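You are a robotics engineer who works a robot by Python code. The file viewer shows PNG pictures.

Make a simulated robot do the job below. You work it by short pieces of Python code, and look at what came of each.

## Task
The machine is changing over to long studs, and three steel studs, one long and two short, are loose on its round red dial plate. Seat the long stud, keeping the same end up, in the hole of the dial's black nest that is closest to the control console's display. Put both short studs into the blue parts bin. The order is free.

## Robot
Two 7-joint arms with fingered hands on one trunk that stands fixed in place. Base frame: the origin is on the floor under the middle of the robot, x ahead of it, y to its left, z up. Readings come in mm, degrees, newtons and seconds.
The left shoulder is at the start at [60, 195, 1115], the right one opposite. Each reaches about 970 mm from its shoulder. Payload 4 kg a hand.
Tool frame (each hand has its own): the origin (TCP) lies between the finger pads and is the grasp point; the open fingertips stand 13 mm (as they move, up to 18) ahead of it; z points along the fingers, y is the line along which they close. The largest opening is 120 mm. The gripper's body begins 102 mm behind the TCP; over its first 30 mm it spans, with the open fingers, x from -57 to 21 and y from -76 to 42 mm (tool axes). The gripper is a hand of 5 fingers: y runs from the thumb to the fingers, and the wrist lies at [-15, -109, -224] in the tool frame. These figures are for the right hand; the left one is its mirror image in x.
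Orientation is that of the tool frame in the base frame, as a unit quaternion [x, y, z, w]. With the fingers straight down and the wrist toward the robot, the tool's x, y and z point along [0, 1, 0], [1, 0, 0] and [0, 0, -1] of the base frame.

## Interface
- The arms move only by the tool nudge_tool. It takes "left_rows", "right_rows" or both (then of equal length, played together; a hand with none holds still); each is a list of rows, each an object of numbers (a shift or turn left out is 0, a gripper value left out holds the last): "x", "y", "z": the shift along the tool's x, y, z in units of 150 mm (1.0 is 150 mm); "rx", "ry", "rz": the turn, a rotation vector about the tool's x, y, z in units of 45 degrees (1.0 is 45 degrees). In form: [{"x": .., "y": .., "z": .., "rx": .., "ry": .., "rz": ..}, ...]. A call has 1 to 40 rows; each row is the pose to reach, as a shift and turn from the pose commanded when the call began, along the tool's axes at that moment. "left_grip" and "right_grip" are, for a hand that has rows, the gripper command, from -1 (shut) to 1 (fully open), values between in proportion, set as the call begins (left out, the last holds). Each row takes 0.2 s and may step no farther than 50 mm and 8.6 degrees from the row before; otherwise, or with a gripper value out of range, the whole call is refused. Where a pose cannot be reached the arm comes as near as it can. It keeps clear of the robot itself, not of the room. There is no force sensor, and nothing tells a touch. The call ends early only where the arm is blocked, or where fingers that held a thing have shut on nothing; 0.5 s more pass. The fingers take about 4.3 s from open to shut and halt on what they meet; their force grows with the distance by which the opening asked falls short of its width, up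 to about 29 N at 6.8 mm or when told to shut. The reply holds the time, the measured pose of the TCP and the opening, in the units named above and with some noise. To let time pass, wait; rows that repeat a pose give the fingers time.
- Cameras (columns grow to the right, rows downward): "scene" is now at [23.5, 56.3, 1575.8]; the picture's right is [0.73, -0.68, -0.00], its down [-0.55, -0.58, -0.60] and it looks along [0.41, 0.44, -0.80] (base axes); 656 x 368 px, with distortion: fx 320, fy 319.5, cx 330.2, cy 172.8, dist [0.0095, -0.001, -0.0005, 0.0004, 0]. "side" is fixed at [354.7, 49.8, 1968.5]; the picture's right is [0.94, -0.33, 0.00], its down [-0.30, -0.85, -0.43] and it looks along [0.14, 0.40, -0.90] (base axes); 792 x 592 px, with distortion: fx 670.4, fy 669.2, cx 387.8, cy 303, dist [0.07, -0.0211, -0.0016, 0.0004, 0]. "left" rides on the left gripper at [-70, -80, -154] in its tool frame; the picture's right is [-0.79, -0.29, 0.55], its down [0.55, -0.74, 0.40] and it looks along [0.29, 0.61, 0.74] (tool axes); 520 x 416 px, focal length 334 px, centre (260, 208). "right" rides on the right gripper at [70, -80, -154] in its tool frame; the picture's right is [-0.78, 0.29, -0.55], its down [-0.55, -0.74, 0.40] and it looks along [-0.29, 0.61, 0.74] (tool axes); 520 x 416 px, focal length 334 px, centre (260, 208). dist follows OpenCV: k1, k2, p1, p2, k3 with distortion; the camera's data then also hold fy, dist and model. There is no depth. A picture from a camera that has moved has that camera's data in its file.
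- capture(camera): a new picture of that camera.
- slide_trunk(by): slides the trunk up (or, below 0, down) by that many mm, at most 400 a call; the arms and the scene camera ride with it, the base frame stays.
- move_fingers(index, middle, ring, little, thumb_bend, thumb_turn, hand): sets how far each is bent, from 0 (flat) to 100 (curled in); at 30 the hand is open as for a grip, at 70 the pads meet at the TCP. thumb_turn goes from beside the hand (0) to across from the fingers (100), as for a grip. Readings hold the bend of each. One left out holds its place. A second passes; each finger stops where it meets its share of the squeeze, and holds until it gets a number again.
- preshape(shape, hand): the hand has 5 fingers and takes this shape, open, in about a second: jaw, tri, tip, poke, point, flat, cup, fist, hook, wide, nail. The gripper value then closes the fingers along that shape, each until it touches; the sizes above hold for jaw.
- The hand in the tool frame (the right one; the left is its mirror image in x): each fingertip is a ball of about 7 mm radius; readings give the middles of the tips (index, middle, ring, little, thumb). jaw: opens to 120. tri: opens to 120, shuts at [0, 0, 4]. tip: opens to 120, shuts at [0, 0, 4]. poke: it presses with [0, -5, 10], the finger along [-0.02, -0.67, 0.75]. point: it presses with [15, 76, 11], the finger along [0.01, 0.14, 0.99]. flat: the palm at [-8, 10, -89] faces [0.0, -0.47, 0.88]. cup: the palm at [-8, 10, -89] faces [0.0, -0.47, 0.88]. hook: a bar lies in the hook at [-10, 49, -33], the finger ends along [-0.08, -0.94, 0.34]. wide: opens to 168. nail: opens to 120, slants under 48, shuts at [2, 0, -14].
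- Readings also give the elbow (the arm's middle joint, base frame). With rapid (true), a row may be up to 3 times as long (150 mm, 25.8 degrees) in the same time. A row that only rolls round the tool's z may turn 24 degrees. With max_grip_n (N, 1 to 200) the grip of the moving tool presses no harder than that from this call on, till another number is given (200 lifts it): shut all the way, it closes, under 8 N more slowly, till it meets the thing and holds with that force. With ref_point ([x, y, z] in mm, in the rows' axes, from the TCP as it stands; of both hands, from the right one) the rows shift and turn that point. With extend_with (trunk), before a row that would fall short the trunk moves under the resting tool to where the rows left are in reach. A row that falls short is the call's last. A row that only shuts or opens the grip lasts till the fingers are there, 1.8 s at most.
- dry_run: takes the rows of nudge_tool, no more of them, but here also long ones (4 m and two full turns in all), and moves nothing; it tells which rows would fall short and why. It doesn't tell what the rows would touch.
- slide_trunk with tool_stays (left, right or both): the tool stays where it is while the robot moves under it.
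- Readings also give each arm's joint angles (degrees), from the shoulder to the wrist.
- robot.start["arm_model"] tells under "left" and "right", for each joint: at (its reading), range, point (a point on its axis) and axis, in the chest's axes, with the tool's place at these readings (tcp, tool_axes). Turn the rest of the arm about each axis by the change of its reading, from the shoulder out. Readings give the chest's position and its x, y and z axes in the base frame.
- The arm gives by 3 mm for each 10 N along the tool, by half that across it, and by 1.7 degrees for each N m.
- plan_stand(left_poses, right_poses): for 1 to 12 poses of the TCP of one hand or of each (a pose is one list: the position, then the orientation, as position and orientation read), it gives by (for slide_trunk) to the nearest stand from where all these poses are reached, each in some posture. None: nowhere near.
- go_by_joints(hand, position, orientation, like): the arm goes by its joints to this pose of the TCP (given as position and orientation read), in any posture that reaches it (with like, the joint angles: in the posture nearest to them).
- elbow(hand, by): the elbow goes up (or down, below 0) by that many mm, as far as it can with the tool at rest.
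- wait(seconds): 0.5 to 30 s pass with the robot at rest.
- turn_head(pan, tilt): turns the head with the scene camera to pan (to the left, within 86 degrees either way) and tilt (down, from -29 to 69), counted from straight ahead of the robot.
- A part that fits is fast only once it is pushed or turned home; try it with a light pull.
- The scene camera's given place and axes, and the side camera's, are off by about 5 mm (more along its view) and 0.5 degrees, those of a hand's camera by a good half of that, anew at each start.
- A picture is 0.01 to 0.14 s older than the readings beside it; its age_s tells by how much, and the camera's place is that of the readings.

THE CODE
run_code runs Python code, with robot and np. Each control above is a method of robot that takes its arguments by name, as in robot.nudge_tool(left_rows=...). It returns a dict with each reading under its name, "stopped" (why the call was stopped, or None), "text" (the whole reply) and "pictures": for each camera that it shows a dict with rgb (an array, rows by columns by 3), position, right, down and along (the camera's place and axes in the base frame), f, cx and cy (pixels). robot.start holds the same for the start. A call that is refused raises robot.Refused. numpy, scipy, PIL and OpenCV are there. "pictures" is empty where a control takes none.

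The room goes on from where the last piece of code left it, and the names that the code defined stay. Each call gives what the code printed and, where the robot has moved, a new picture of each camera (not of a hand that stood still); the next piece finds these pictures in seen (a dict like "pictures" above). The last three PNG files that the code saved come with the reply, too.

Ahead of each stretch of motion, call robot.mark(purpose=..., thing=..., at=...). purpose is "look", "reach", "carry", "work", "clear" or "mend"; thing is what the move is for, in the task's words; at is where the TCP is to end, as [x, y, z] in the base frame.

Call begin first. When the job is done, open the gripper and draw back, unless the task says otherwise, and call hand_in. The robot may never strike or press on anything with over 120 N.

Request:
begin()

```text
The code runs in /workdir/runs/start0.
time: 0.0
left_position: [366.7, 437.9, 1236.2]
left_orientation: [0.708, 0.707, 0.0, 0.0]
left_grip_width: 119.6
left_shape: jaw
left_bend: [30.0, 30.0, 30.0, 30.0, 30.0, 97.0]
left_fingertips: [[-6.6, 67.1, 5.1], [10.7, 67.0, 4.9], [28.2, 68.1, 0.5], [43.2, 68.3, -17.8], [0.0, -67.2, 2.0]]
left_joint angles: [10.8, -27.1, -3.0, 111.4, -10.1, 55.1, -18.0]
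left_elbow: [-67.9, 288.3, 1434.6]
right_position: [577.5, -193.6, 1095.5]
right_orientation: [0.707, 0.708, 0.0, 0.0]
right_grip_width: 119.6
right_shape: jaw
right_bend: [30.0, 30.0, 30.0, 30.0, 30.0, 97.0]
right_fingertips: [[6.5, 67.3, 4.4], [-10.7, 67.7, 5.2], [-28.0, 68.6, 0.1], [-43.5, 68.8, -17.8], [0.1, -66.8, 2.1]]
right_joint angles: [-17.2, 6.4, -4.6, 122.2, -56.4, 28.0, 51.7]
right_elbow: [134.5, -298.2, 1448.1]
trunk travel left (down, up): [-537.0, 53.0]
chest position: [0.8, -0.2, 1114.7]
chest axes: [[1.0, 0.0, -0.0008], [0.0, 1.0, -0.0004], [0.0008, 0.0004, 1.0]]
head pan, tilt: [46.9, 52.9]
at 0 s; pictures: scene, right, left, side
```

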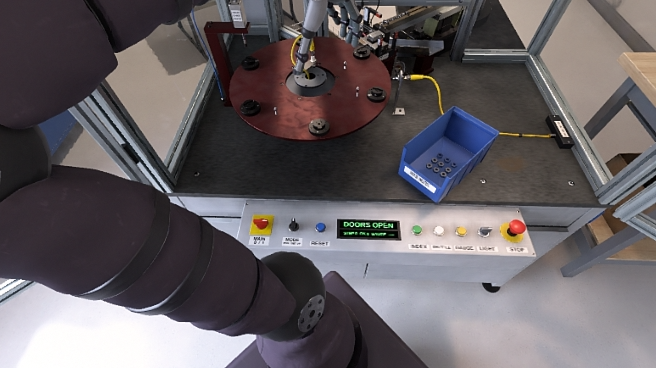

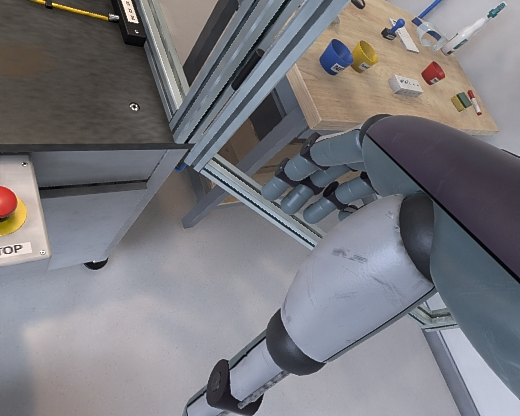

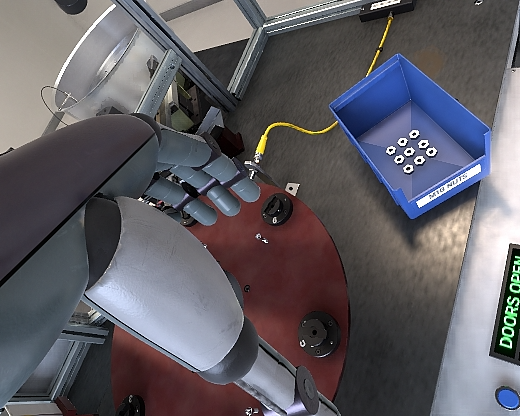

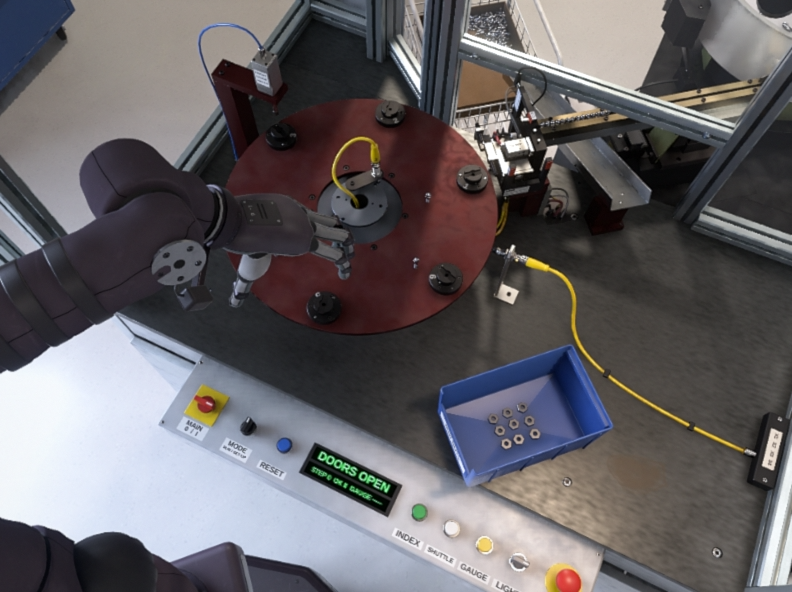

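```python
import numpy as np, cv2, json
from PIL import Image
S=robot.start
print(S.keys())
P0=S['pictures']
for k,p in P0.items():
    print(k,{a:(b if a!='rgb' else b.shape) for a,b in p.items()})
print(json.dumps(S['arm_model']))
def crop(p,box,sc,name):
    im=Image.fromarray(p['rgb']).crop(box)
    im=im.resize((int(im.width*sc),int(im.height*sc)),Image.BICUBIC); im.save(name)
crop(P0['scene'],(210,20,420,160),6,'a.png')
crop(P0['side'],(210,80,530,350),4,'b.png')
crop(P0['left'],(100,170,370,416),4,'c.png')
```

```text
dict_keys(['stopped', 'text', 'time', 'left_position', 'left_orientation', 'left_grip_width', 'left_shape', 'left_bend', 'left_fingertips', 'left_joint angles', 'left_elbow', 'right_position', 'right_orientation', 'right_grip_width', 'right_shape', 'right_bend', 'right_fingertips', 'right_joint angles', 'right_elbow', 'trunk travel left (down, up)', 'chest position', 'chest axes', 'head pan, tilt', 'pictures', 'arm_model'])
scene {'position': array([  23.5,   56.3, 1575.8]), 'right': array([ 7.305e-01, -6.829e-01, -3.000e-04]), 'down': array([-0.5453, -0.5831, -0.6021]), 'along': array([ 0.411 ,  0.4401, -0.7984]), 'f': 320.0, 'cx': 330.2, 'cy': 172.8, 'fy': 319.5, 'dist': array([ 0.0095, -0.001 , -0.0005,  0.0004,  0.    ]), 'model': 'radial', 'age_s': 0.048, 'rgb': (368, 656, 3)}
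right {'position': array([ 498.9, -125.7, 1248.6]), 'right': array([ 0.2911, -0.7847,  0.5472]), 'down': array([-0.7355, -0.5493, -0.3966]), 'along': array([ 0.6118, -0.287 , -0.7371]), 'f': 333.7, 'cx': 260.0, 'cy': 208.0, 'age_s': 0.05, 'rgb': (416, 520, 3)}
left {'position': array([ 287.6,  367.2, 1392.2]), 'right': array([-0.2905, -0.7857, -0.5462]), 'down': array([-0.7365,  0.548 , -0.3966]), 'along': array([ 0.6109,  0.287 , -0.7378]), 'f': 333.7, 'cx': 260.0, 'cy': 208.0, 'age_s': 0.055, 'rgb': (416, 520, 3)}
side {'position': array([ 354.7,   49.8, 1968.5]), 'right': array([ 0.9424, -0.3344,  0.    ]), 'down': array([-0.3026, -0.8528, -0.4257]), 'along': array([ 0.1423,  0.4012, -0.9049]), 'f': 670.4, 'cx': 387.8, 'cy': 303.0, 'fy': 669.2, 'dist': array([ 0.07  , -0.0211, -0.0016,  0.0004,  0.    ]), 'model': 'radial', 'age_s': 0.094, 'rgb': (592, 792, 3)}
{"left": {"at": [10.8, -27.11, -3.0, 111.44, -10.12, 55.08, -18.01], "range": [[-129.0, 129.0], [-84.0, 118.0], [-147.0, 147.0], [2.0, 147.0], [-164.0, 164.0], [-115.0, 115.0], [-172.0, 172.0]], "point": [[59.2, 137.3, -155.7], [59.1, 194.2, 0.4], [11.7, 218.0, 91.8], [-66.3, 286.9, 318.5], [39.3, 328.5, 355.2], [255.9, 451.2, 346.2], [298.1, 451.2, 290.3]], "axis": [[-0.0007, 0.3425, 0.9395], [-0.1871, 0.9229, -0.3366], [0.4484, -0.2247, -0.8652], [-0.2326, 0.9052, -0.3556], [-0.9672, -0.2536, -0.0129], [-0.2469, 0.951, -0.1859], [-0.6024, -0.0003, 0.7982]], "slides": [false, false, false, false, false, false, false], "tcp": [364.7, 436.3, 122.6], "tool_axes": [[0.0, 1.0, 0.0004], [1.0, 0.0, 0.0007], [0.0007, 0.0004, -1.0]]}, "right": {"at": [-17.19, 6.4, -4.65, 122.22, -56.44, 28.02, 51.67], "range": [[-129.0, 129.0], [-84.0, 118.0], [-147.0, 147.0], [2.0, 147.0], [-164.0, 164.0], [-115.0, 115.0], [-172.0, 172.0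]], "point": [[59.2, -138.0, -155.8], [59.1, -195.1, 0.3], [70.3, -227.8, 100.1], [132.9, -295.3, 332.0], [242.3, -258.6, 301.6], [466.8, -210.2, 205.0], [509.0, -210.1, 149.2]], "axis": [[0.0007, 0.3433, -0.9393], [-0.2957, 0.8973, 0.3277], [0.1058, -0.3102, 0.9448], [-0.2179, 0.9198, 0.3264], [0.7644, 0.3687, -0.529], [-0.6262, 0.6203, -0.4724], [0.6024, 0.0003, -0.7982]], "slides": [false, false, false, false, false, false, false], "tcp": [575.6, -195.1, -18.5], "tool_axes": [[0.0, 1.0, 0.0004], [1.0, 0.0, 0.0008], [0.0008, 0.0004, -1.0]]}}
at 0 s; pictures: a.png, b.png, c.png
```

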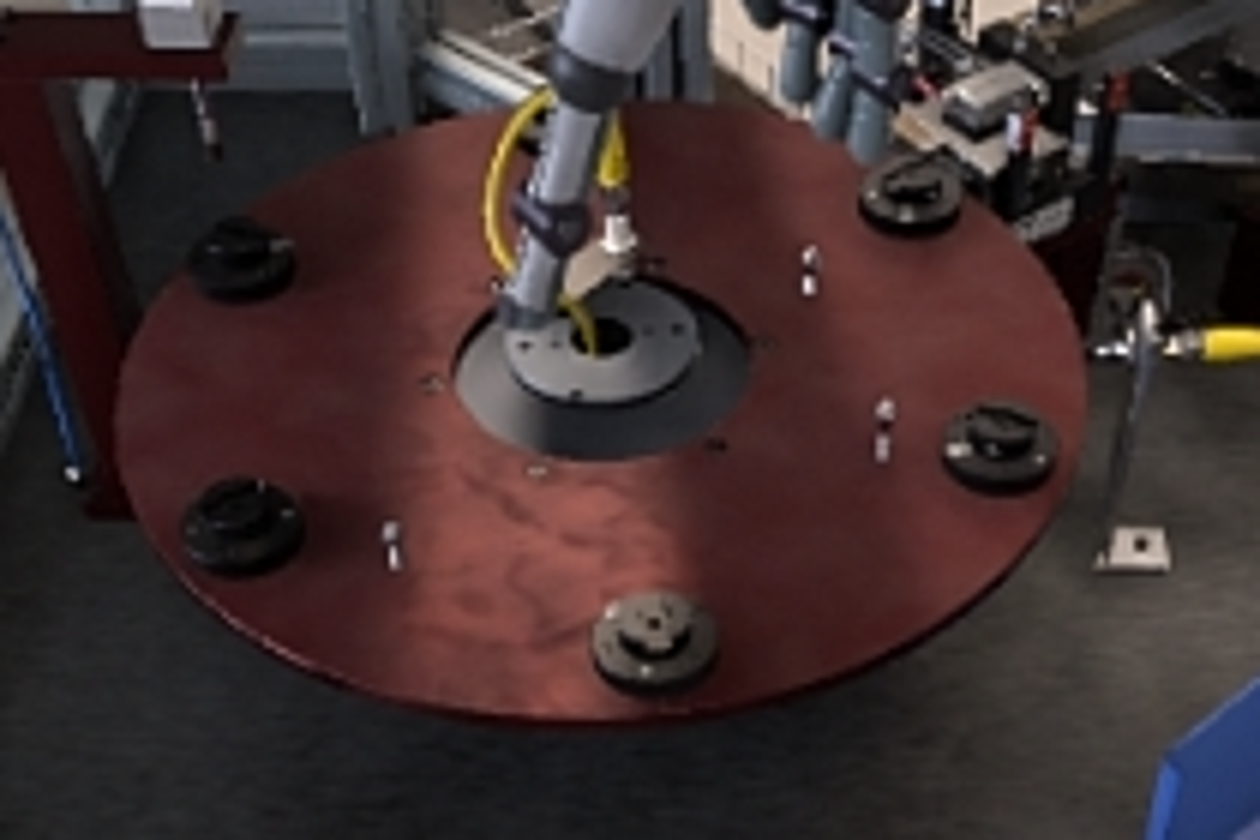

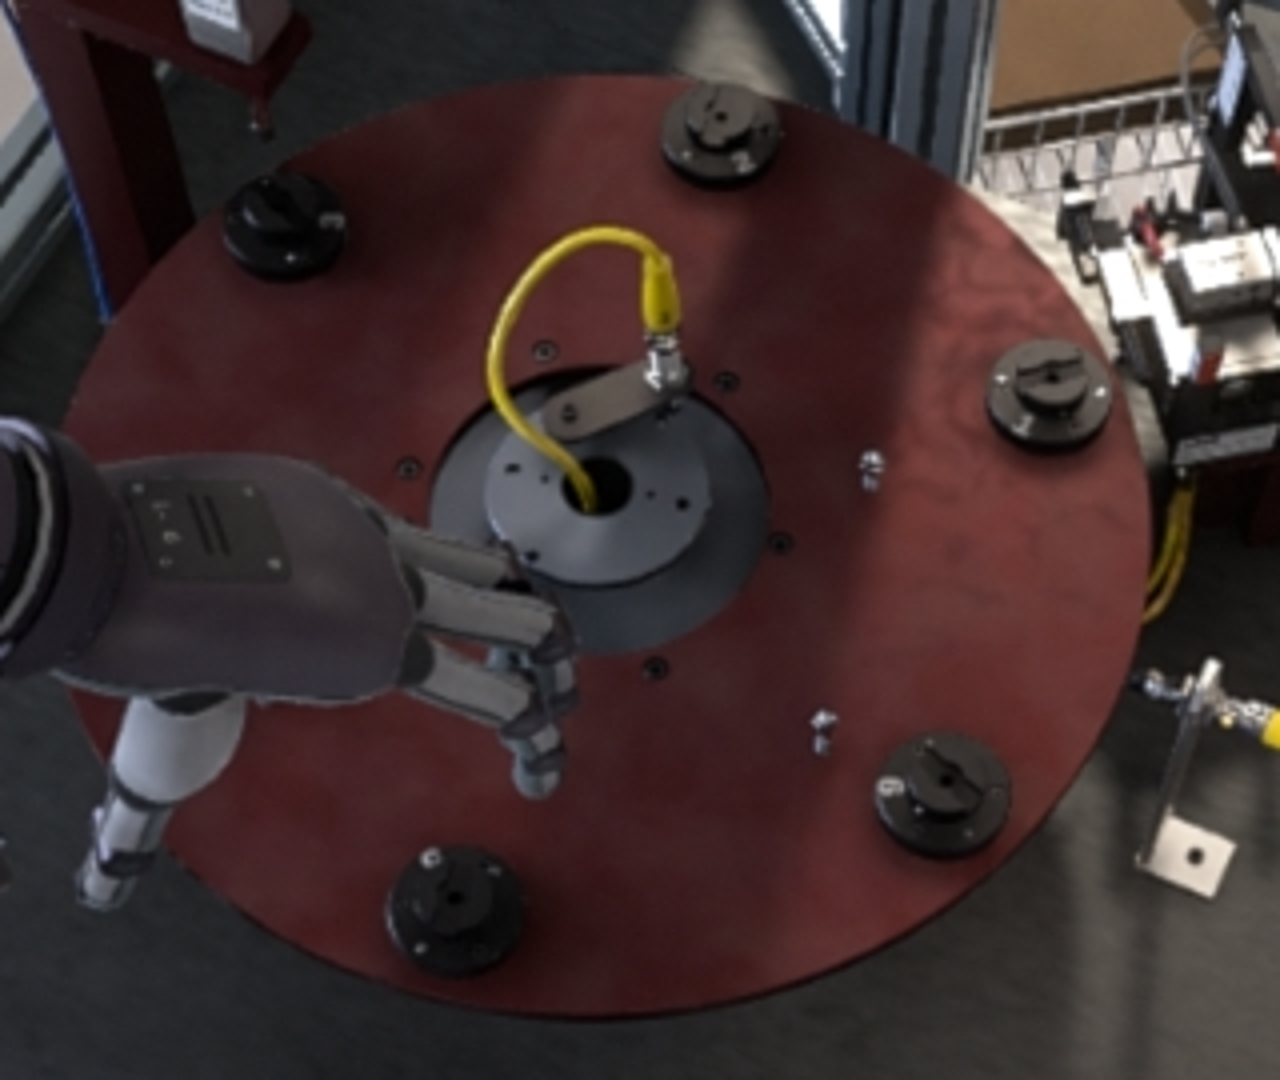

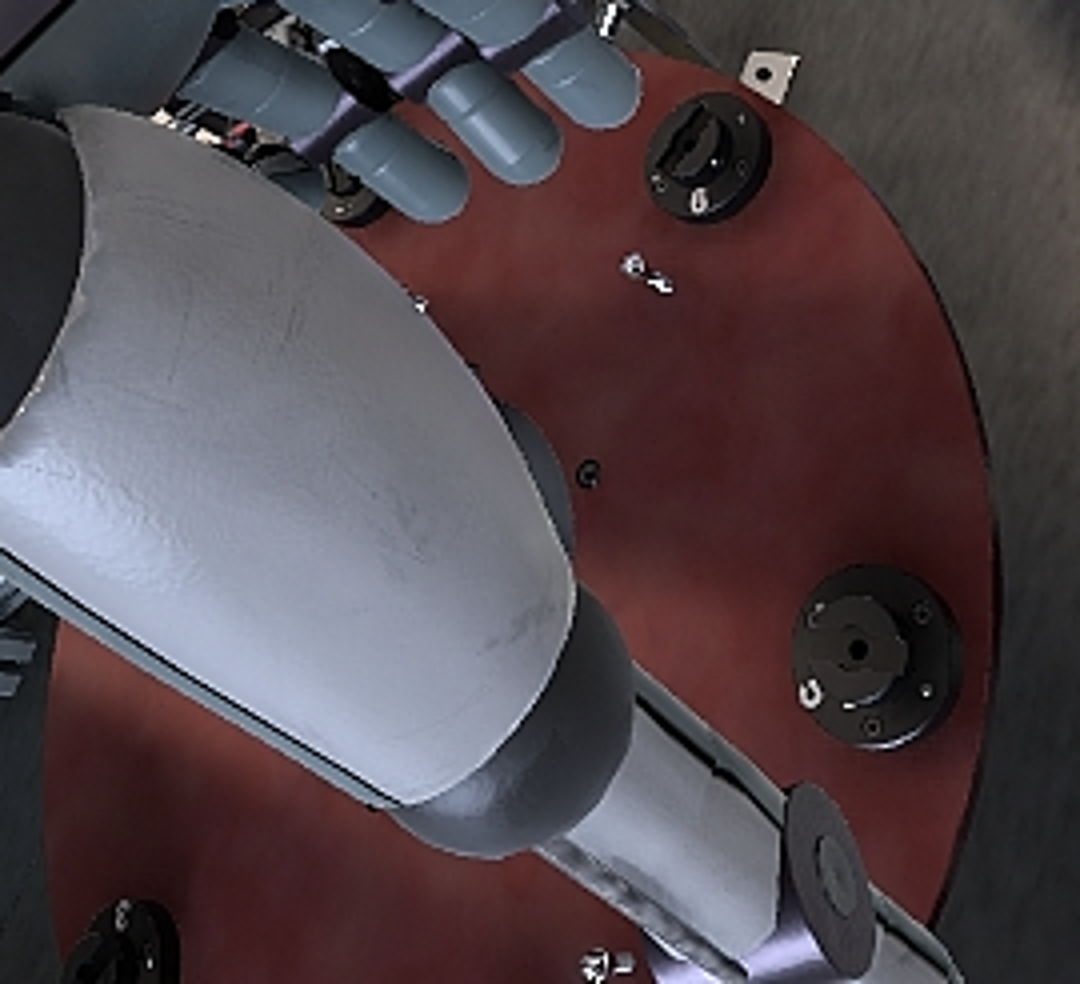

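```python
from scipy.spatial.transform import Rotation as Rot
from scipy.optimize import least_squares
def cap(cam,n=1):
    ps=[robot.capture(camera=cam)['pictures'][cam] for _ in range(n)]
    p=dict(ps[0]); p['rgb']=np.mean([q['rgb'].astype(float) for q in ps],0).round().astype(np.uint8)
    for k in ['position','right','down','along']: p[k]=np.mean([q[k] for q in ps],0)
    return p
def Kd(p):
    K=np.array([[p['f'],0,p['cx']],[0,p.get('fy',p['f']),p['cy']],[0,0,1.]])
    return K,np.array(p.get('dist',np.zeros(5)),float)
def ray(p,u,v):
    K,d=Kd(p)
    x,y=cv2.undistortPoints(np.array([[[u,v]]],float),K,d)[0,0]
    r=x*p['right']+y*p['down']+p['along']
    return np.array(p['position'],float),r/np.linalg.norm(r)
def proj(p,X):
    K,d=Kd(p); X=np.atleast_2d(np.array(X,float))-p['position']
    C=np.stack([X@p['right'],X@p['down'],X@p['along']],1)
    return cv2.projectPoints(C,np.zeros(3),np.zeros(3),K,d)[0][:,0].squeeze()
def atz(p,u,v,z):
    o,r=ray(p,u,v); return o+r*(z-o[2])/r[2]
def tri(obs):
    A=np.zeros((3,3));b=np.zeros(3)
    for p,u,v in obs:
        o,r=ray(p,u,v);M=np.eye(3)-np.outer(r,r);A+=M;b+=M@o
    X=np.linalg.solve(A,b)
    return X,[ (proj(p,X)-[u,v]).round(1) for p,u,v in obs]
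A={c:cap(c,8) for c in ['scene','side','left']}
from PIL import ImageDraw
def tile(p,c,h,sc,gam=1.0,pts=None):
    x0=int(round(c[0]))-h;y0=int(round(c[1]))-h
    im=Image.fromarray((255*(p['rgb']/255.)**gam).astype(np.uint8)).crop((x0,y0,x0+2*h,y0+2*h)).resize((2*h*sc,2*h*sc),Image.BICUBIC)
    d=ImageDraw.Draw(im)
    st=5 if h<=30 else (10 if h<=70 else 20)
    for x in range(x0,x0+2*h):
        if x%st==0: X=(x-x0+.5)*sc; d.line([X,0,X,8],fill='yellow'); d.text((X-8,9),str(x),fill='yellow')
    for y in range(y0,y0+2*h):
        if y%st==0: Y=(y-y0+.5)*sc; d.line([0,Y,8,Y],fill='yellow'); d.text((10,Y-5),str(y),fill='yellow')
    if pts is not None:
        for u,v in np.atleast_2d(pts):
            X=(u-x0+.5)*sc;Y=(v-y0+.5)*sc; d.ellipse([X-1.5,Y-1.5,X+1.5,Y+1.5],fill=(0,255,0))
    return im
def row(ims,name):
    W=sum(i.width for i in ims);H=max(i.height for i in ims);o=Image.new('RGB',(W,H));x=0
    for i in ims:o.paste(i,(x,0));x+=i.width
    o.save(name)
row([tile(A['scene'],c,14,14,.7) for c in [(275,111),(357,91),(345,65),(319,126)]],'a.png')
row([tile(A['side'],c,18,14,.7) for c in [(415,263),(428,198),(324,307)]],'b.png')
row([tile(A['left'],c,24,11,.7) for c in [(261,238),(252,405),(318,334)]],'c.png')
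```

```text
at 0 s; pictures: a.png, b.png, c.png
```

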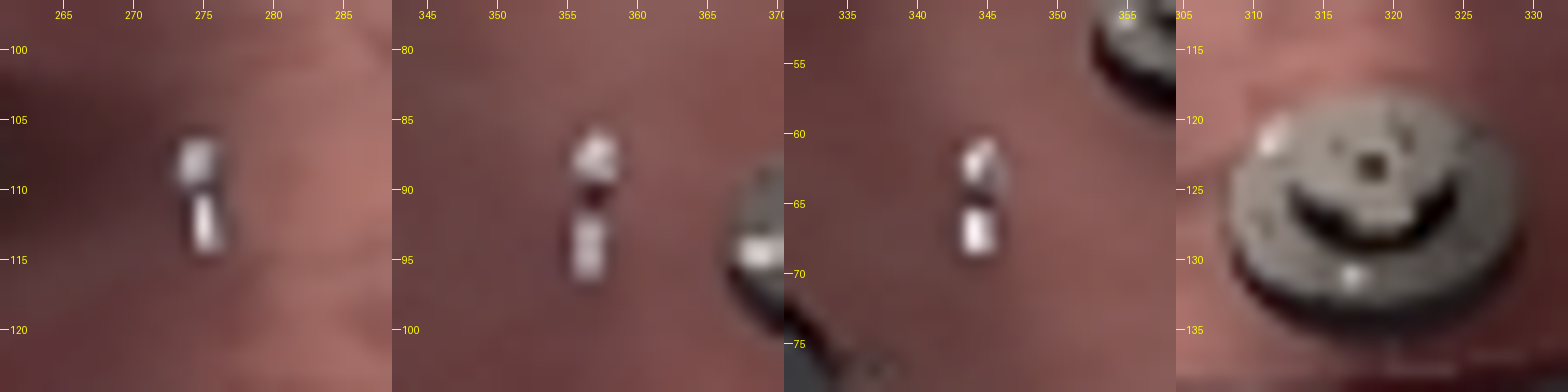

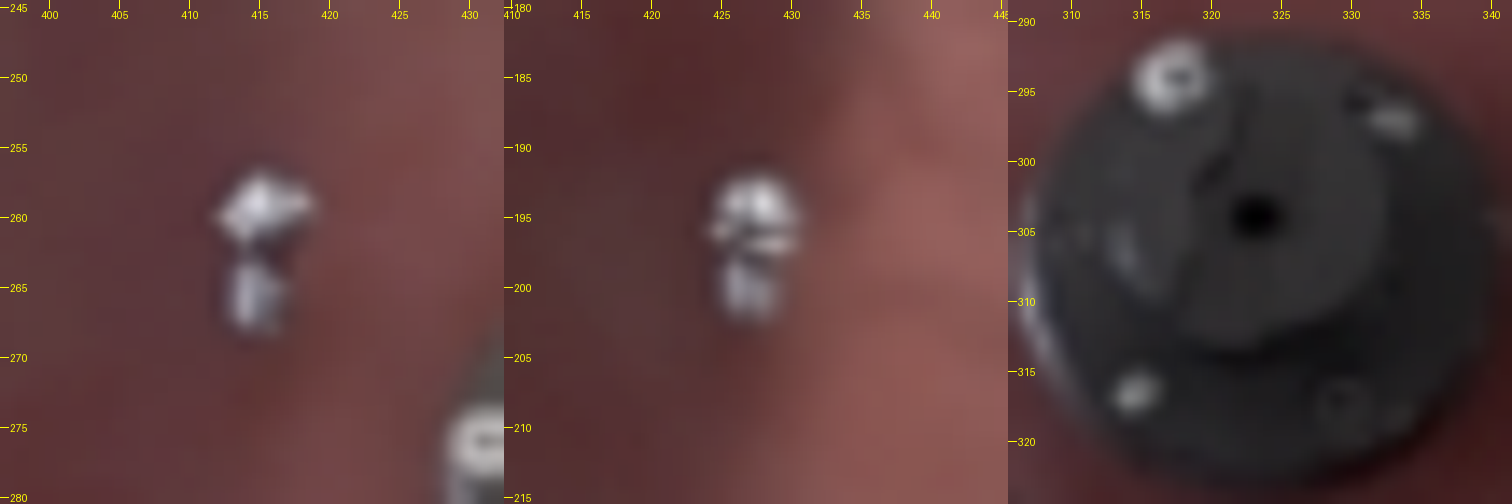

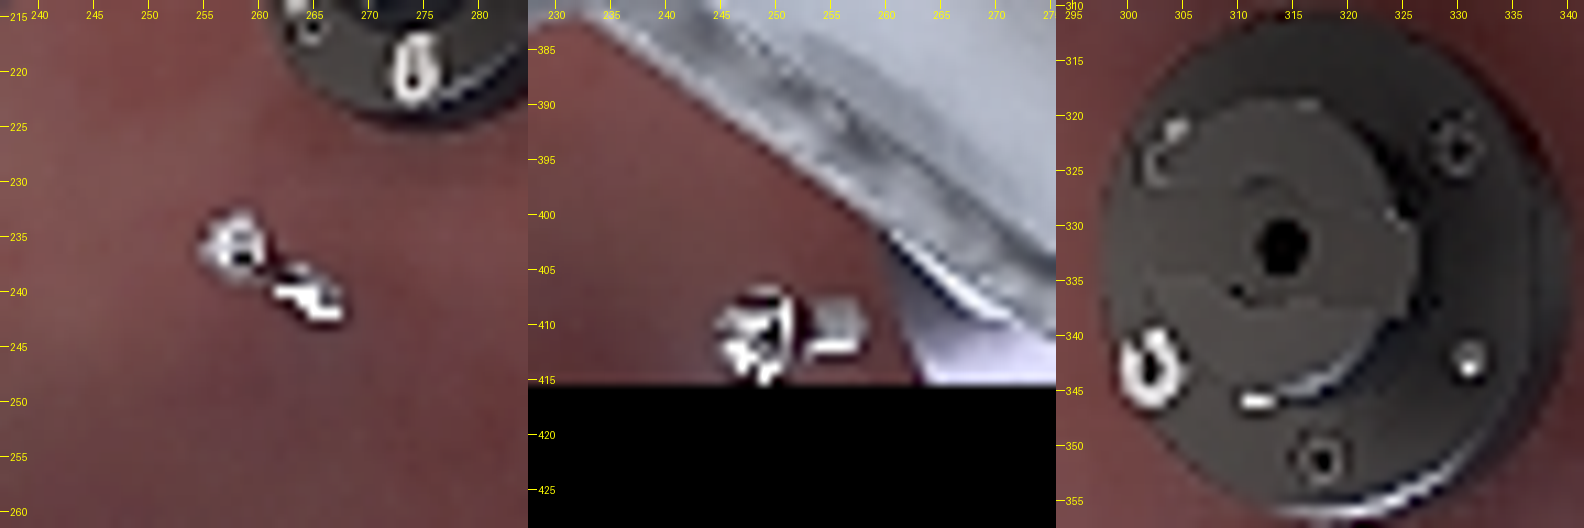

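```python
sc,sd,lf=A['scene'],A['side'],A['left']
print('hole5',tri([(sc,318.6,123.3),(sd,323.2,303.9),(lf,314,332)]))
print('B top',tri([(sc,357.2,86.8),(sd,415.3,258.5),(lf,257.3,235.6)]))
print('B bot',tri([(sc,356.5,95.6),(sd,414.8,266.8),(lf,266,241)]))
print('C top',tri([(sc,344.6,61.2),(sd,427.6,193.8)]))
print('C bot',tri([(sc,344.3,67.8),(sd,427,200.8)]))
print('A top',tri([(sc,274.5,107.2),(lf,247,410.5)]))
print('A bot',tri([(sc,275.5,113.7),(lf,255.6,410)]))
print('pin',tri([(sc,317,131.2),(sd,314.5,316.6),(lf,331,342.4)]))
print('digit5',tri([(sc,311.3,121.3),(sd,317.2,294),(lf,302,343)]))
crop(sc,(380,90,520,220),8,'a.png')
crop(sd,(420,330,630,500),6,'b.png')
crop(lf,(310,40,510,230),6,'c.png')
```

```text
hole5 (array([408.90394477, 515.22285144, 993.63112022]), [array([-0.7,  0.2]), array([-0.5,  0.1]), array([-0.2, -2.2])])
B top (array([ 574.86463483,  539.68295393, 1002.79789697]), [array([-1. ,  1.3]), array([-0.9, -0.1]), array([-1.4, -3.2])])
B bot (array([576.30799574, 540.86016493, 972.07603139]), [array([-0.9,  0.8]), array([-0.5, -0.3]), array([-0.3, -2.4])])
C top (array([ 640.0597012 ,  651.31404265, 1003.48197373]), [array([0.2, 0.1]), array([-0.4, -0.3])])
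C bot (array([641.10316156, 652.78392989, 979.25782841]), [array([0.1, 0.1]), array([-0.2, -0.2])])
A top (array([ 358.54940624,  630.57100073, 1004.55623386]), [array([0., 0.]), array([-0. ,  0.1])])
A bot (array([359.96358748, 635.07726718, 978.03503381]), [array([-0.2, -0.1]), array([ 0.3, -0.4])])
pin (array([389.98854568, 500.98896099, 988.99022353]), [array([-0.9,  0.1]), array([-0.3, -0.2]), array([ 0.5, -2.2])])
digit5 (array([405.3899284 , 538.9842196 , 986.39626738]), [array([-0.3,  0.2]), array([-0.5,  0.1]), array([-0.4, -1.5])])
at 0 s; pictures: a.png, b.png, c.png
```

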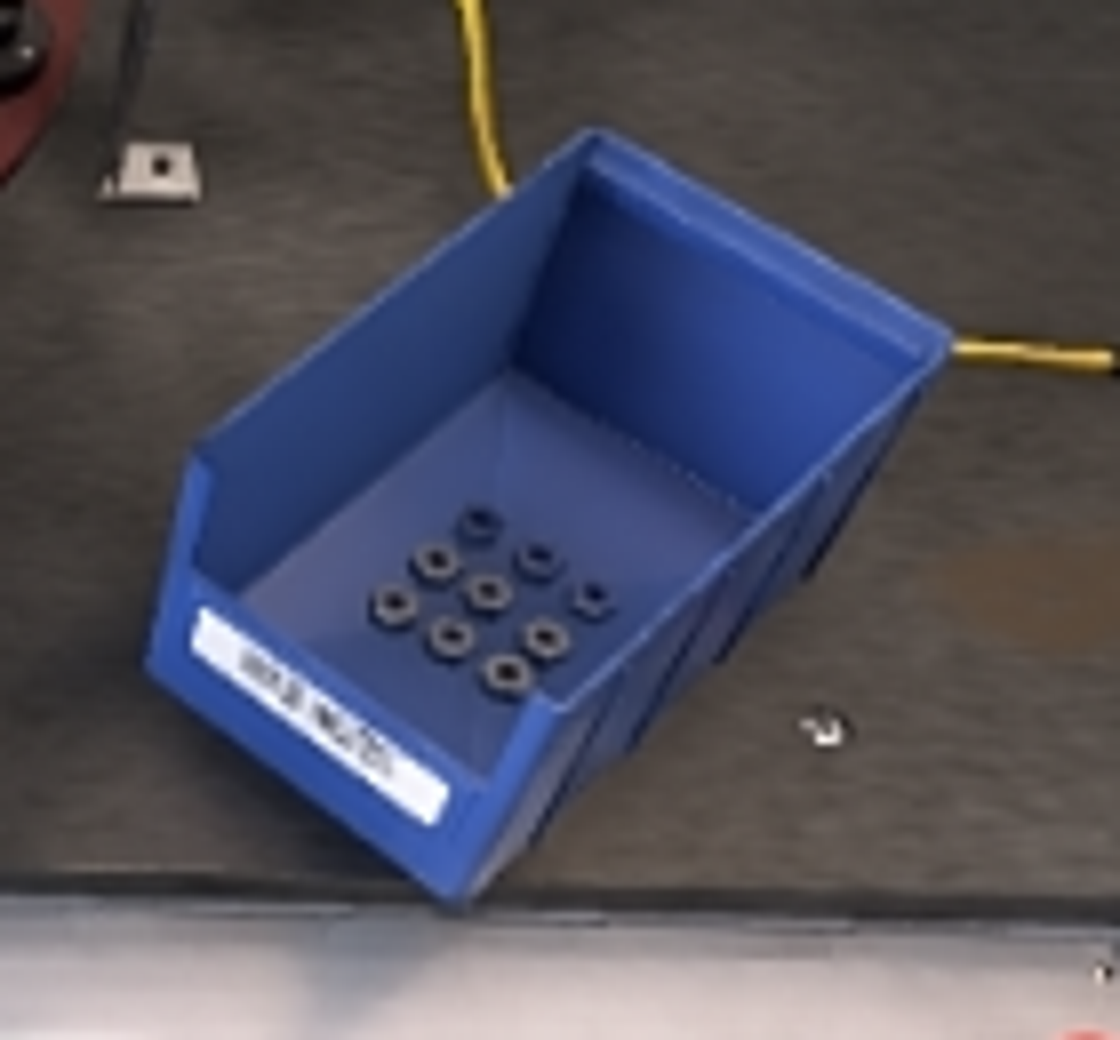

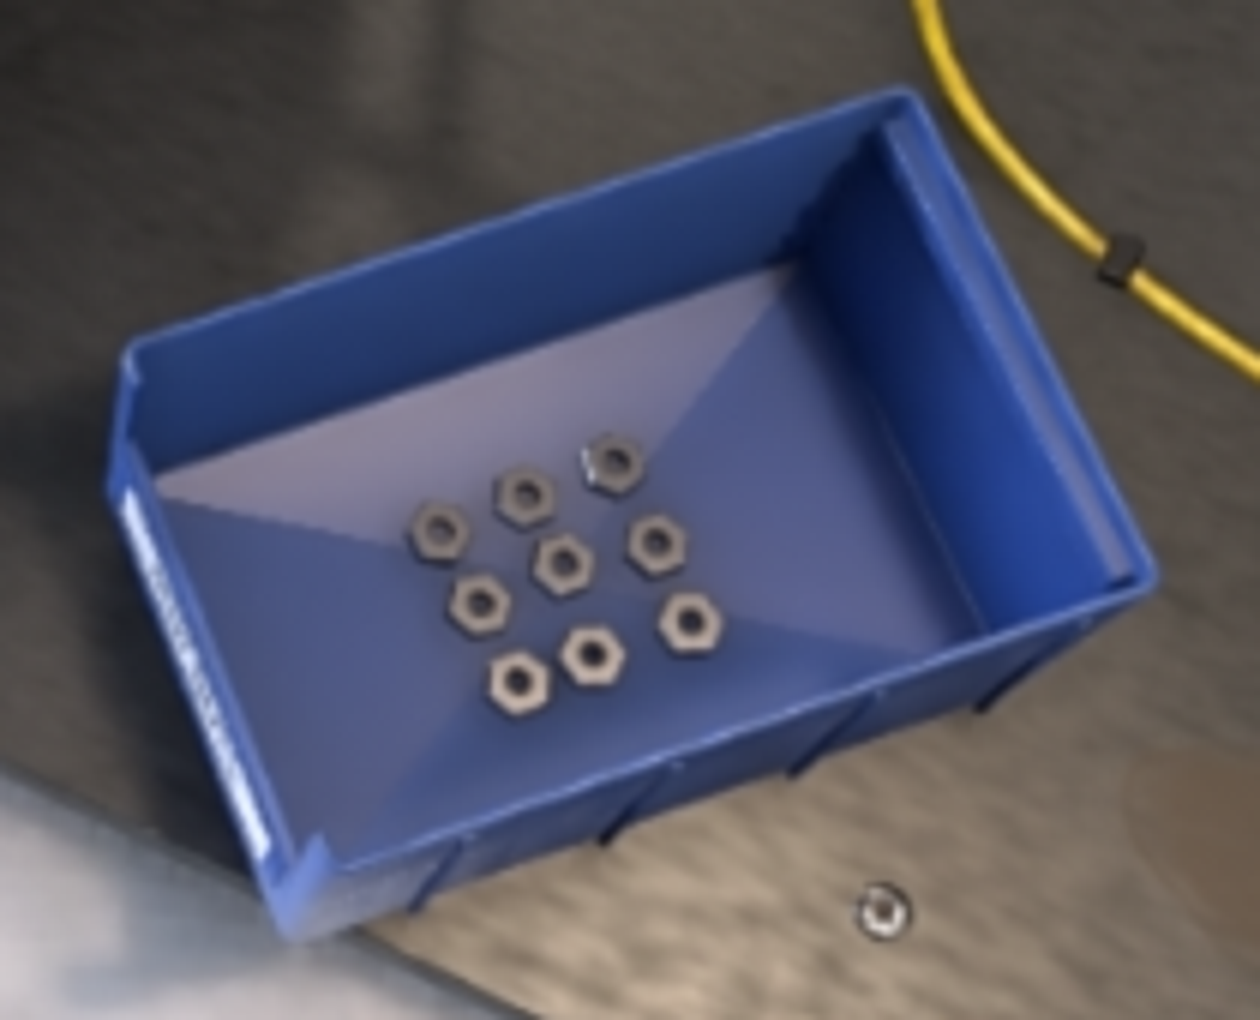

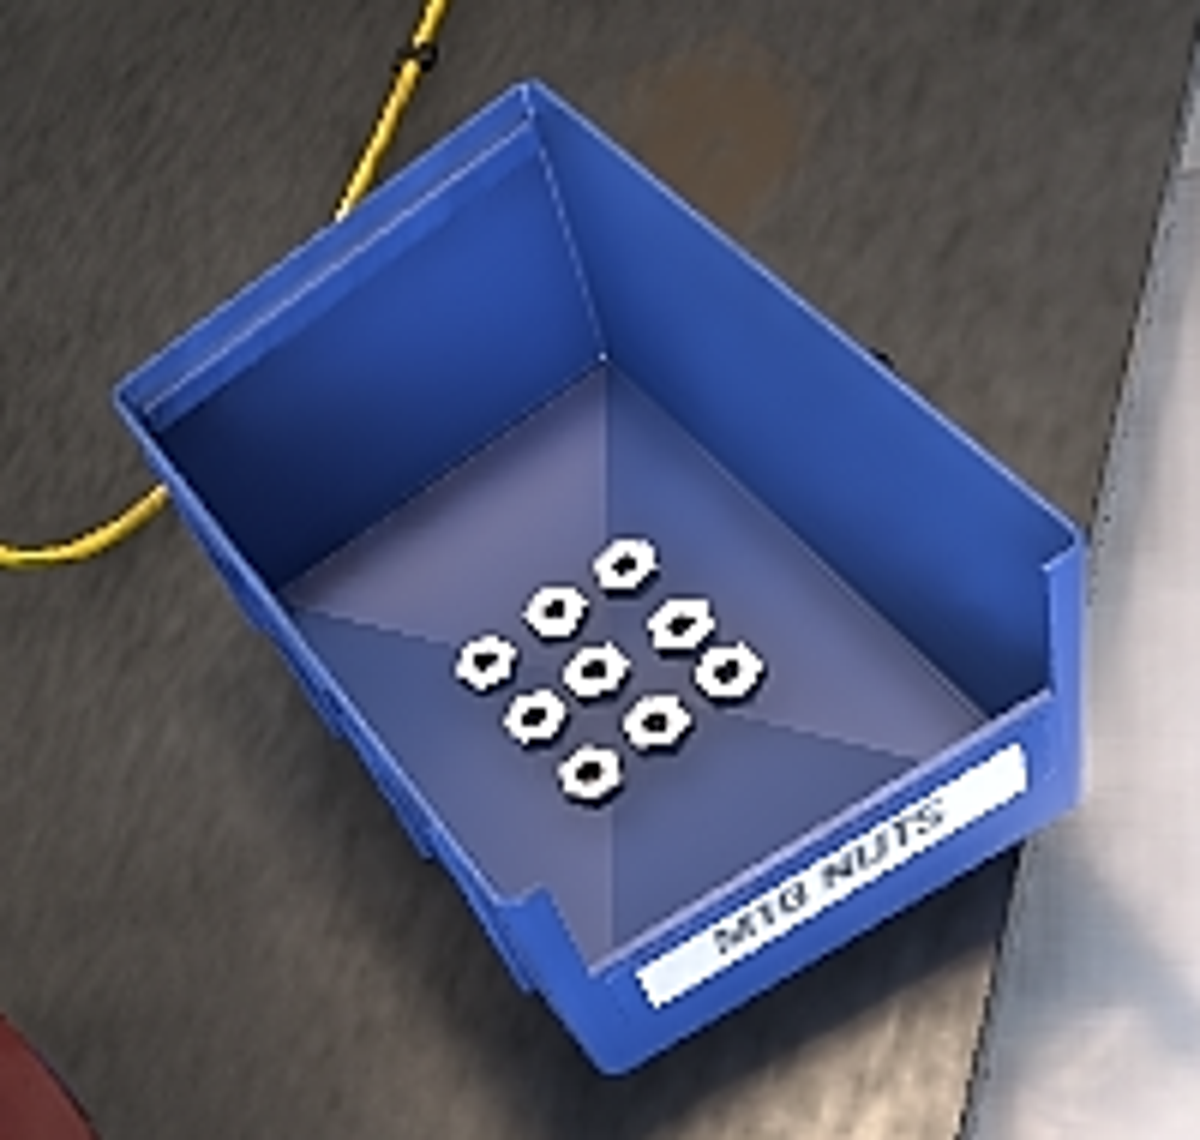

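```python
def cs(X,Y):return (sc,380+X/8-.5,90+Y/8-.5)
def cd(X,Y):return (sd,420+X/6-.5,330+Y/6-.5)
def cl(X,Y):return (lf,310+X/6-.5,40+Y/6-.5)
OB={}
OB['binBL']=[cs(592,130),cd(907,90),cl(115,398)]
OB['binBR']=[cs(953,340),cd(1156,580),cl(528,82)]
OB['binFL']=[cs(195,452),cd(128,348),cl(500,905)]
OB['binFR']=[cs(555,708),cd(335,875),cl(1080,535)]
OB['n1']=[cs(481,525),cd(614,462),cl(486,661)]
OB['n2']=[cs(436,562),cd(525,495),cl(534,716)]
OB['n3']=[cs(395,603),cd(439,531),cl(590,772)]
OB['n4']=[cs(538,558),cd(657,543),cl(555,610)]
OB['n5']=[cs(488,592),cd(563,563),cl(595,669)]
OB['n6']=[cs(451,636),cd(480,603),cl(657,721)]
OB['n7']=[cs(593,597),cd(690,622),cl(625,564)]
OB['n8']=[cs(545,637),cd(593,654),cl(680,624)]
OB['n9']=[cs(507,672),cd(519,681),cl(728,671)]
OB['hole5']=[(sc,318.6,123.3),(sd,323.2,303.9),(lf,314,332)]
OB['pin5']=[(sc,317,131.2),(sd,314.5,316.6),(lf,331,342.4)]
OB['foot']=[cs(162,166),(sd,210+1195/4-.5,80+856/4-.5),(lf,100+763/4-.5,170+74/4-.5)]
OB['bolt1']=[(sc,210+716/6-.5,20+444/6-.5),(sd,210+655/4-.5,80+668/4-.5),(lf,100+588/4-.5,170+473/4-.5)]
OB['bolt2']=[(sc,210+765/6-.5,20+343/6-.5),(sd,210+780/4-.5,80+542/4-.5)]
OB['bolt4']=[(sc,210+431/6-.5,20+382/6-.5),(sd,210+409/4-.5,80+468/4-.5)]
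OB['hole6']=[(sd,210+946/4-.5,80+779/4-.5),(lf,100+690/4-.5,170+143/4-.5)]
for k,o in OB.items():
    X,e=tri(o);print(k,X.round(1),e)
print('disp',tri([(sc,368,229),(sd,351,480)]))
print('cable top',tri([(sc,210+612/6,20+150/6),(sd,210+660/4,80+290/4)]))
print('sensor',tri([(sc,210+1147/6,20+305/6),(sd,210+1213/4,80+665/4)]))
print('gauge tip',tri([(sc,210+213/6,20+150/6),(sd,210+263/4,80+130/4)]))
print('gauge arm corner',tri([(sc,210+228/6,20+50/6),(sd,210+265/4,80+80/4)]))
for n,(u,v) in dict(n4=(210+243/6,20+508/6),n3=(210+243/6,20+242/6),n1=(210+912/6,20+180/6),n6=(210+1000/6,20+428/6)).items(): print(n,atz(sc,u,v,994))
crop(sd,(0,0,792,592),2,'a.png');crop(sc,(0,0,656,368),2.4,'b.png')
```

```text
binBL [774.6 337.4 941.3] [array([-1.4,  1.7]), array([-0.1, -2. ]), array([ 0.2, -3.1])]
binBR [775.5 193.6 940. ] [array([-1.6,  1.5]), array([ 0.6, -2.3]), array([ 1.1, -2.9])]
binFL [547.1 337.6 943. ] [array([-1.4,  0.8]), array([ 0.3, -1.4]), array([ 1.1, -2.6])]
binFR [546.7 194.5 942.4] [array([-0.5,  1.1]), array([ 0.5, -3.1]), array([ 2.4, -1.8])]
n1 [688.4 289.7 832.1] [array([-1.5,  0.9]), array([ 0.5, -1.4]), array([ 0.9, -2.3])]
n2 [659.6 289.4 833.9] [array([-1.4,  1. ]), array([ 0.4, -1.7]), array([ 1.1, -2.3])]
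n3 [631.7 287.7 834.8] [array([-1.4,  1. ]), array([ 0.3, -1.7]), array([ 1. , -2.5])]
n4 [689.8 264.5 832.5] [array([-1.3,  1.1]), array([ 0.3, -1.9]), array([ 0.9, -2.4])]
n5 [661.7 267.5 834. ] [array([-1.3,  1. ]), array([ 0.4, -1.8]), array([ 1.1, -2.3])]
n6 [634.4 264.5 834.4] [array([-1.4,  1. ]), array([ 0.3, -1.7]), array([ 0.9, -2.5])]
n7 [689.5 240.4 832. ] [array([-1.4,  1. ]), array([ 0.6, -1.9]), array([ 1.2, -2.3])]
n8 [659.2 241.1 833.4] [array([-1.4,  1.1]), array([ 0.4, -2. ]), array([ 1.1, -2.6])]
n9 [636.  240.8 833.6] [array([-1.3,  1.1]), array([ 0.3, -1.9]), array([ 1. , -2.5])]
hole5 [408.9 515.2 993.6] [array([-0.7,  0.2]), array([-0.5,  0.1]), array([-0.2, -2.2])]
pin5 [390. 501. 989.] [array([-0.9,  0.1]), array([-0.3, -0.2]), array([ 0.5, -2.2])]
foot [753.6 498.3 833.4] [array([-1.3,  1.1]), array([-0.3, -1.1]), array([ 0.1, -2.6])]
bolt1 [521.7 598.5 975.9] [array([-0.8,  0.7]), array([-0.8,  0.2]), array([-1. , -2.6])]
bolt2 [594.4 637.9 978.6] [array([-0.2, -0.1]), array([0.1, 0.2])]
bolt4 [453.9 729.9 976.6] [array([-0.1, -0. ]), array([0. , 0.1])]
hole6 [619.1 505.9 979.8] [array([-0.1, -0.2]), array([ 0.2, -0. ])]
disp (array([367.01882054, 274.58994064, 802.19982771]), [array([0.4, 0.3]), array([-0.5, -0.8])])
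cable top (array([ 572.35516256,  723.89672883, 1054.100856  ]), [array([-0.6, -0.3]), array([0.7, 0.8])])
sensor (array([740.29426794, 511.5874667 , 993.06379589]), [array([0.1, 0.1]), array([-0.3, -0.3])])
gauge tip (array([ 439.22848982,  871.59404013, 1042.98855945]), [array([-0.2, -0.1]), array([0.2, 0.2])])
gauge arm corner (array([ 441.42336907,  839.2253371 , 1106.75586605]), [array([-0.3, -0.2]), array([0.4, 0.4])])
n4 [323.34809665 693.78669938 994.        ]
n3 [440.77632724 864.04502027 994.        ]
n1 [733.49284531 667.36193145 994.        ]
n6 [614.90777711 497.80220165 994.        ]
at 0 s; pictures: a.png, b.png
```

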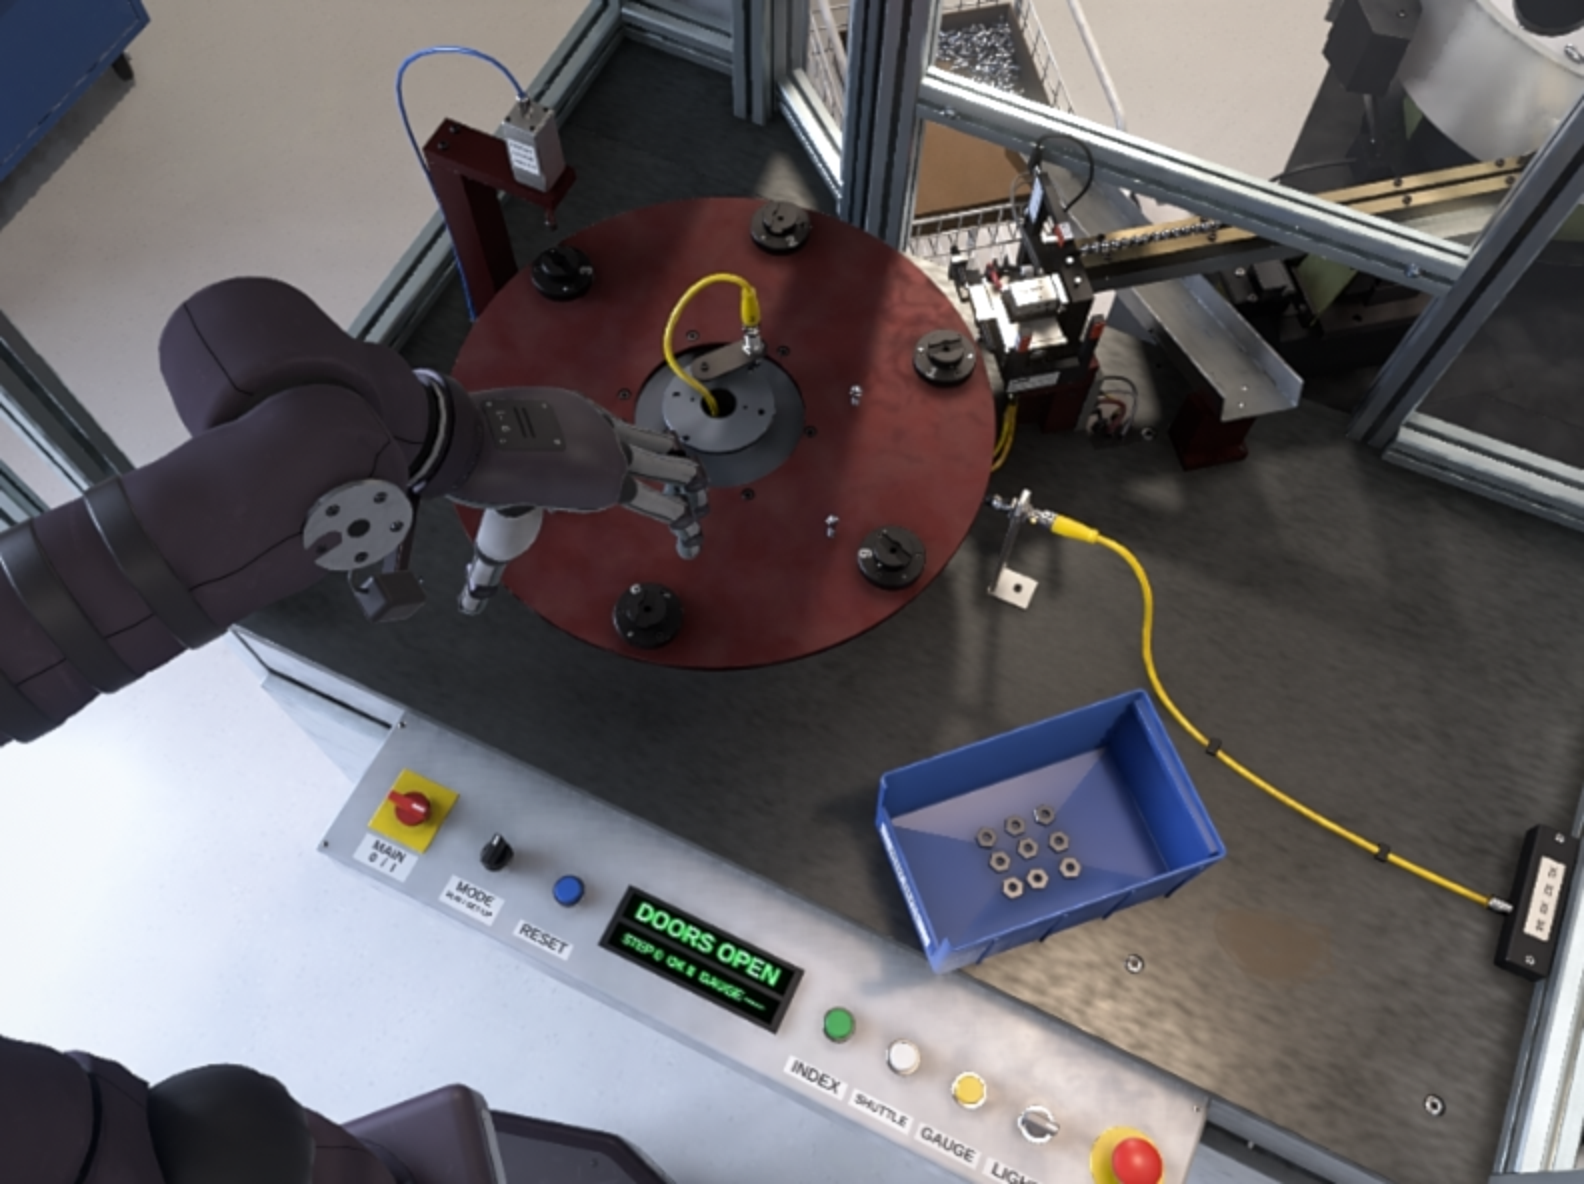

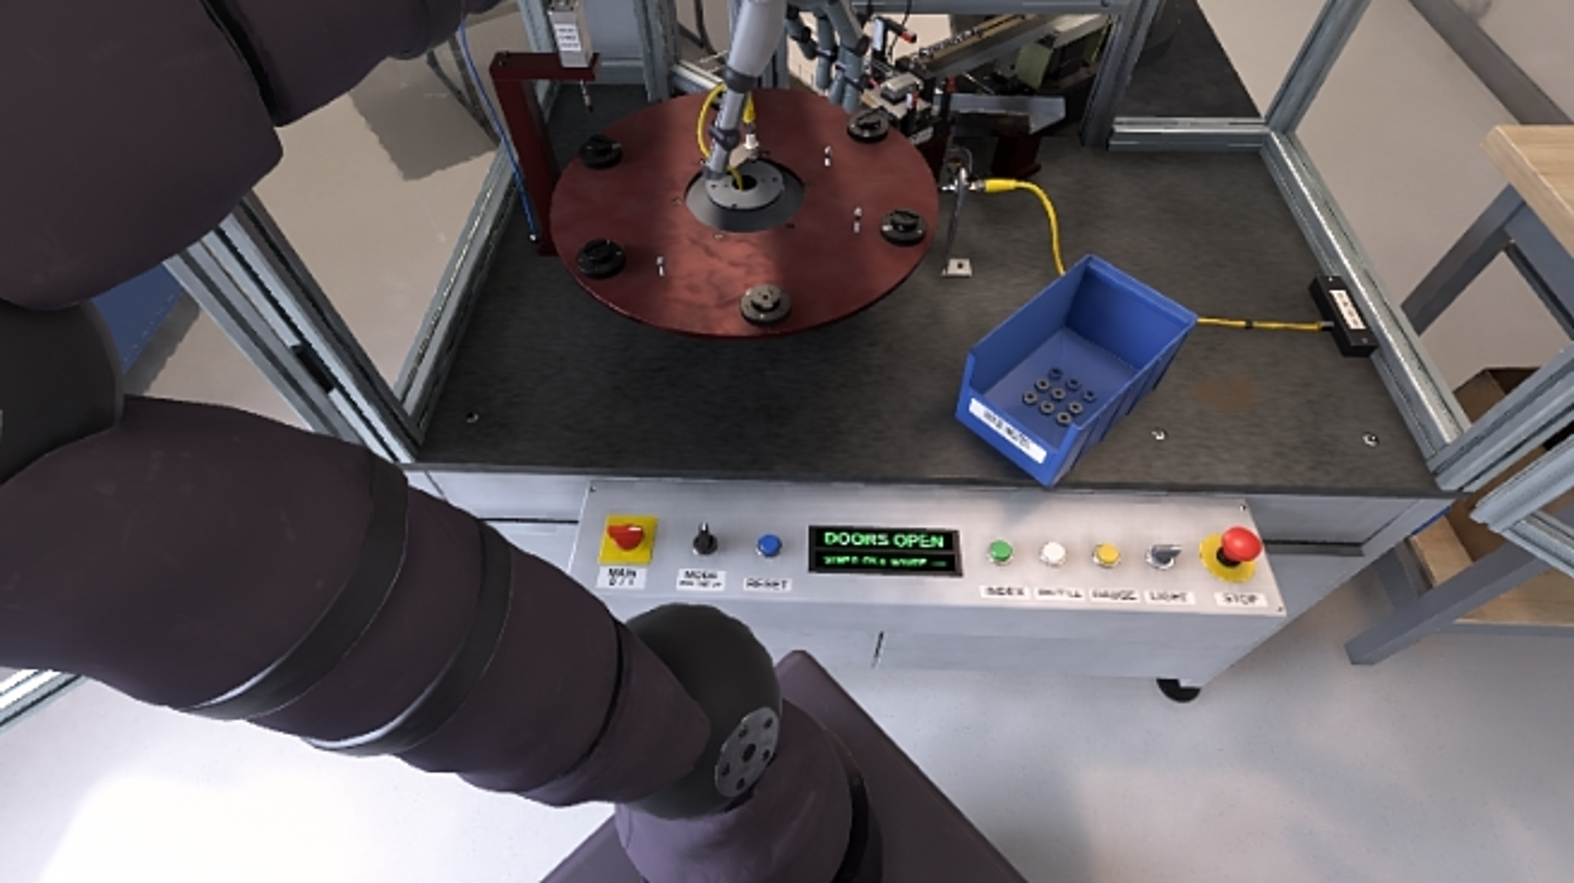

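```python
for n,(u,v,z) in dict(postL=(415/2.4,460/2.4,825),postR=(1460/2.4,490/2.4,825),door=(40/2.4,690/2.4,850),backL=(520/2.4,150/2.4,825)).items(): print(n,atz(sc,u,v,z).round())
r=robot.capture(camera='left'); print(r.keys()); print(r['text'])
def Rdown(psi):
    c,s=np.cos(np.radians(psi)),np.sin(np.radians(psi))
    return Rot.from_matrix(np.array([[-s,c,0],[c,s,0],[0,0,-1]]).T)
CMD={'p':np.array(S['left_position'],float),'R':Rdown(0)}
def torow(p,R):
    d=CMD['R'].inv().apply(np.array(p)-CMD['p'])/150; w=np.degrees((CMD['R'].inv()*R).as_rotvec())/45
    return dict(x=float(d[0]),y=float(d[1]),z=float(d[2]),rx=float(w[0]),ry=float(w[1]),rz=float(w[2]))
for psi in (20,35,45):
  seq=[((359,632,1070),psi),((359,632,1000),psi),((409,540,1060),psi),((600,260,1040),10),((600,260,860),10),((600,260,1040),10),((640,652,1060),psi),((640,652,1000),psi),((575,540,1000),psi),((409,515,1010),psi)]
  r=robot.dry_run(left_rows=[torow(p,Rdown(a)) for p,a in seq]); print(psi,r['text'])
```

```text
postL [ 42. 723. 825.]
postR [ 888. -124.  825.]
door [-330.  699.  850.]
backL [ 456. 1178.  825.]
dict_keys(['stopped', 'text', 'taken', 'pictures'])
taken
20 every row is in reach
left fingertips at the last pose, as now bent (base frame): [[473.0, 531.0, 1006.0], [467.0, 547.0, 1006.0], [462.0, 563.0, 1011.0], [458.0, 578.0, 1029.0], [345.0, 491.0, 1009.0]]
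35 every row is in reach
left fingertips at the last pose, as now bent (base frame): [[466.0, 547.0, 1006.0], [457.0, 561.0, 1006.0], [448.0, 576.0, 1011.0], [440.0, 589.0, 1029.0], [353.0, 475.0, 1009.0]]
45 every row is in reach
left fingertips at the last pose, as now bent (base frame): [[460.0, 557.0, 1006.0], [448.0, 569.0, 1006.0], [436.0, 582.0, 1011.0], [426.0, 593.0, 1029.0], [361.0, 466.0, 1009.0]]
at 0 s; pictures: scene, side
```

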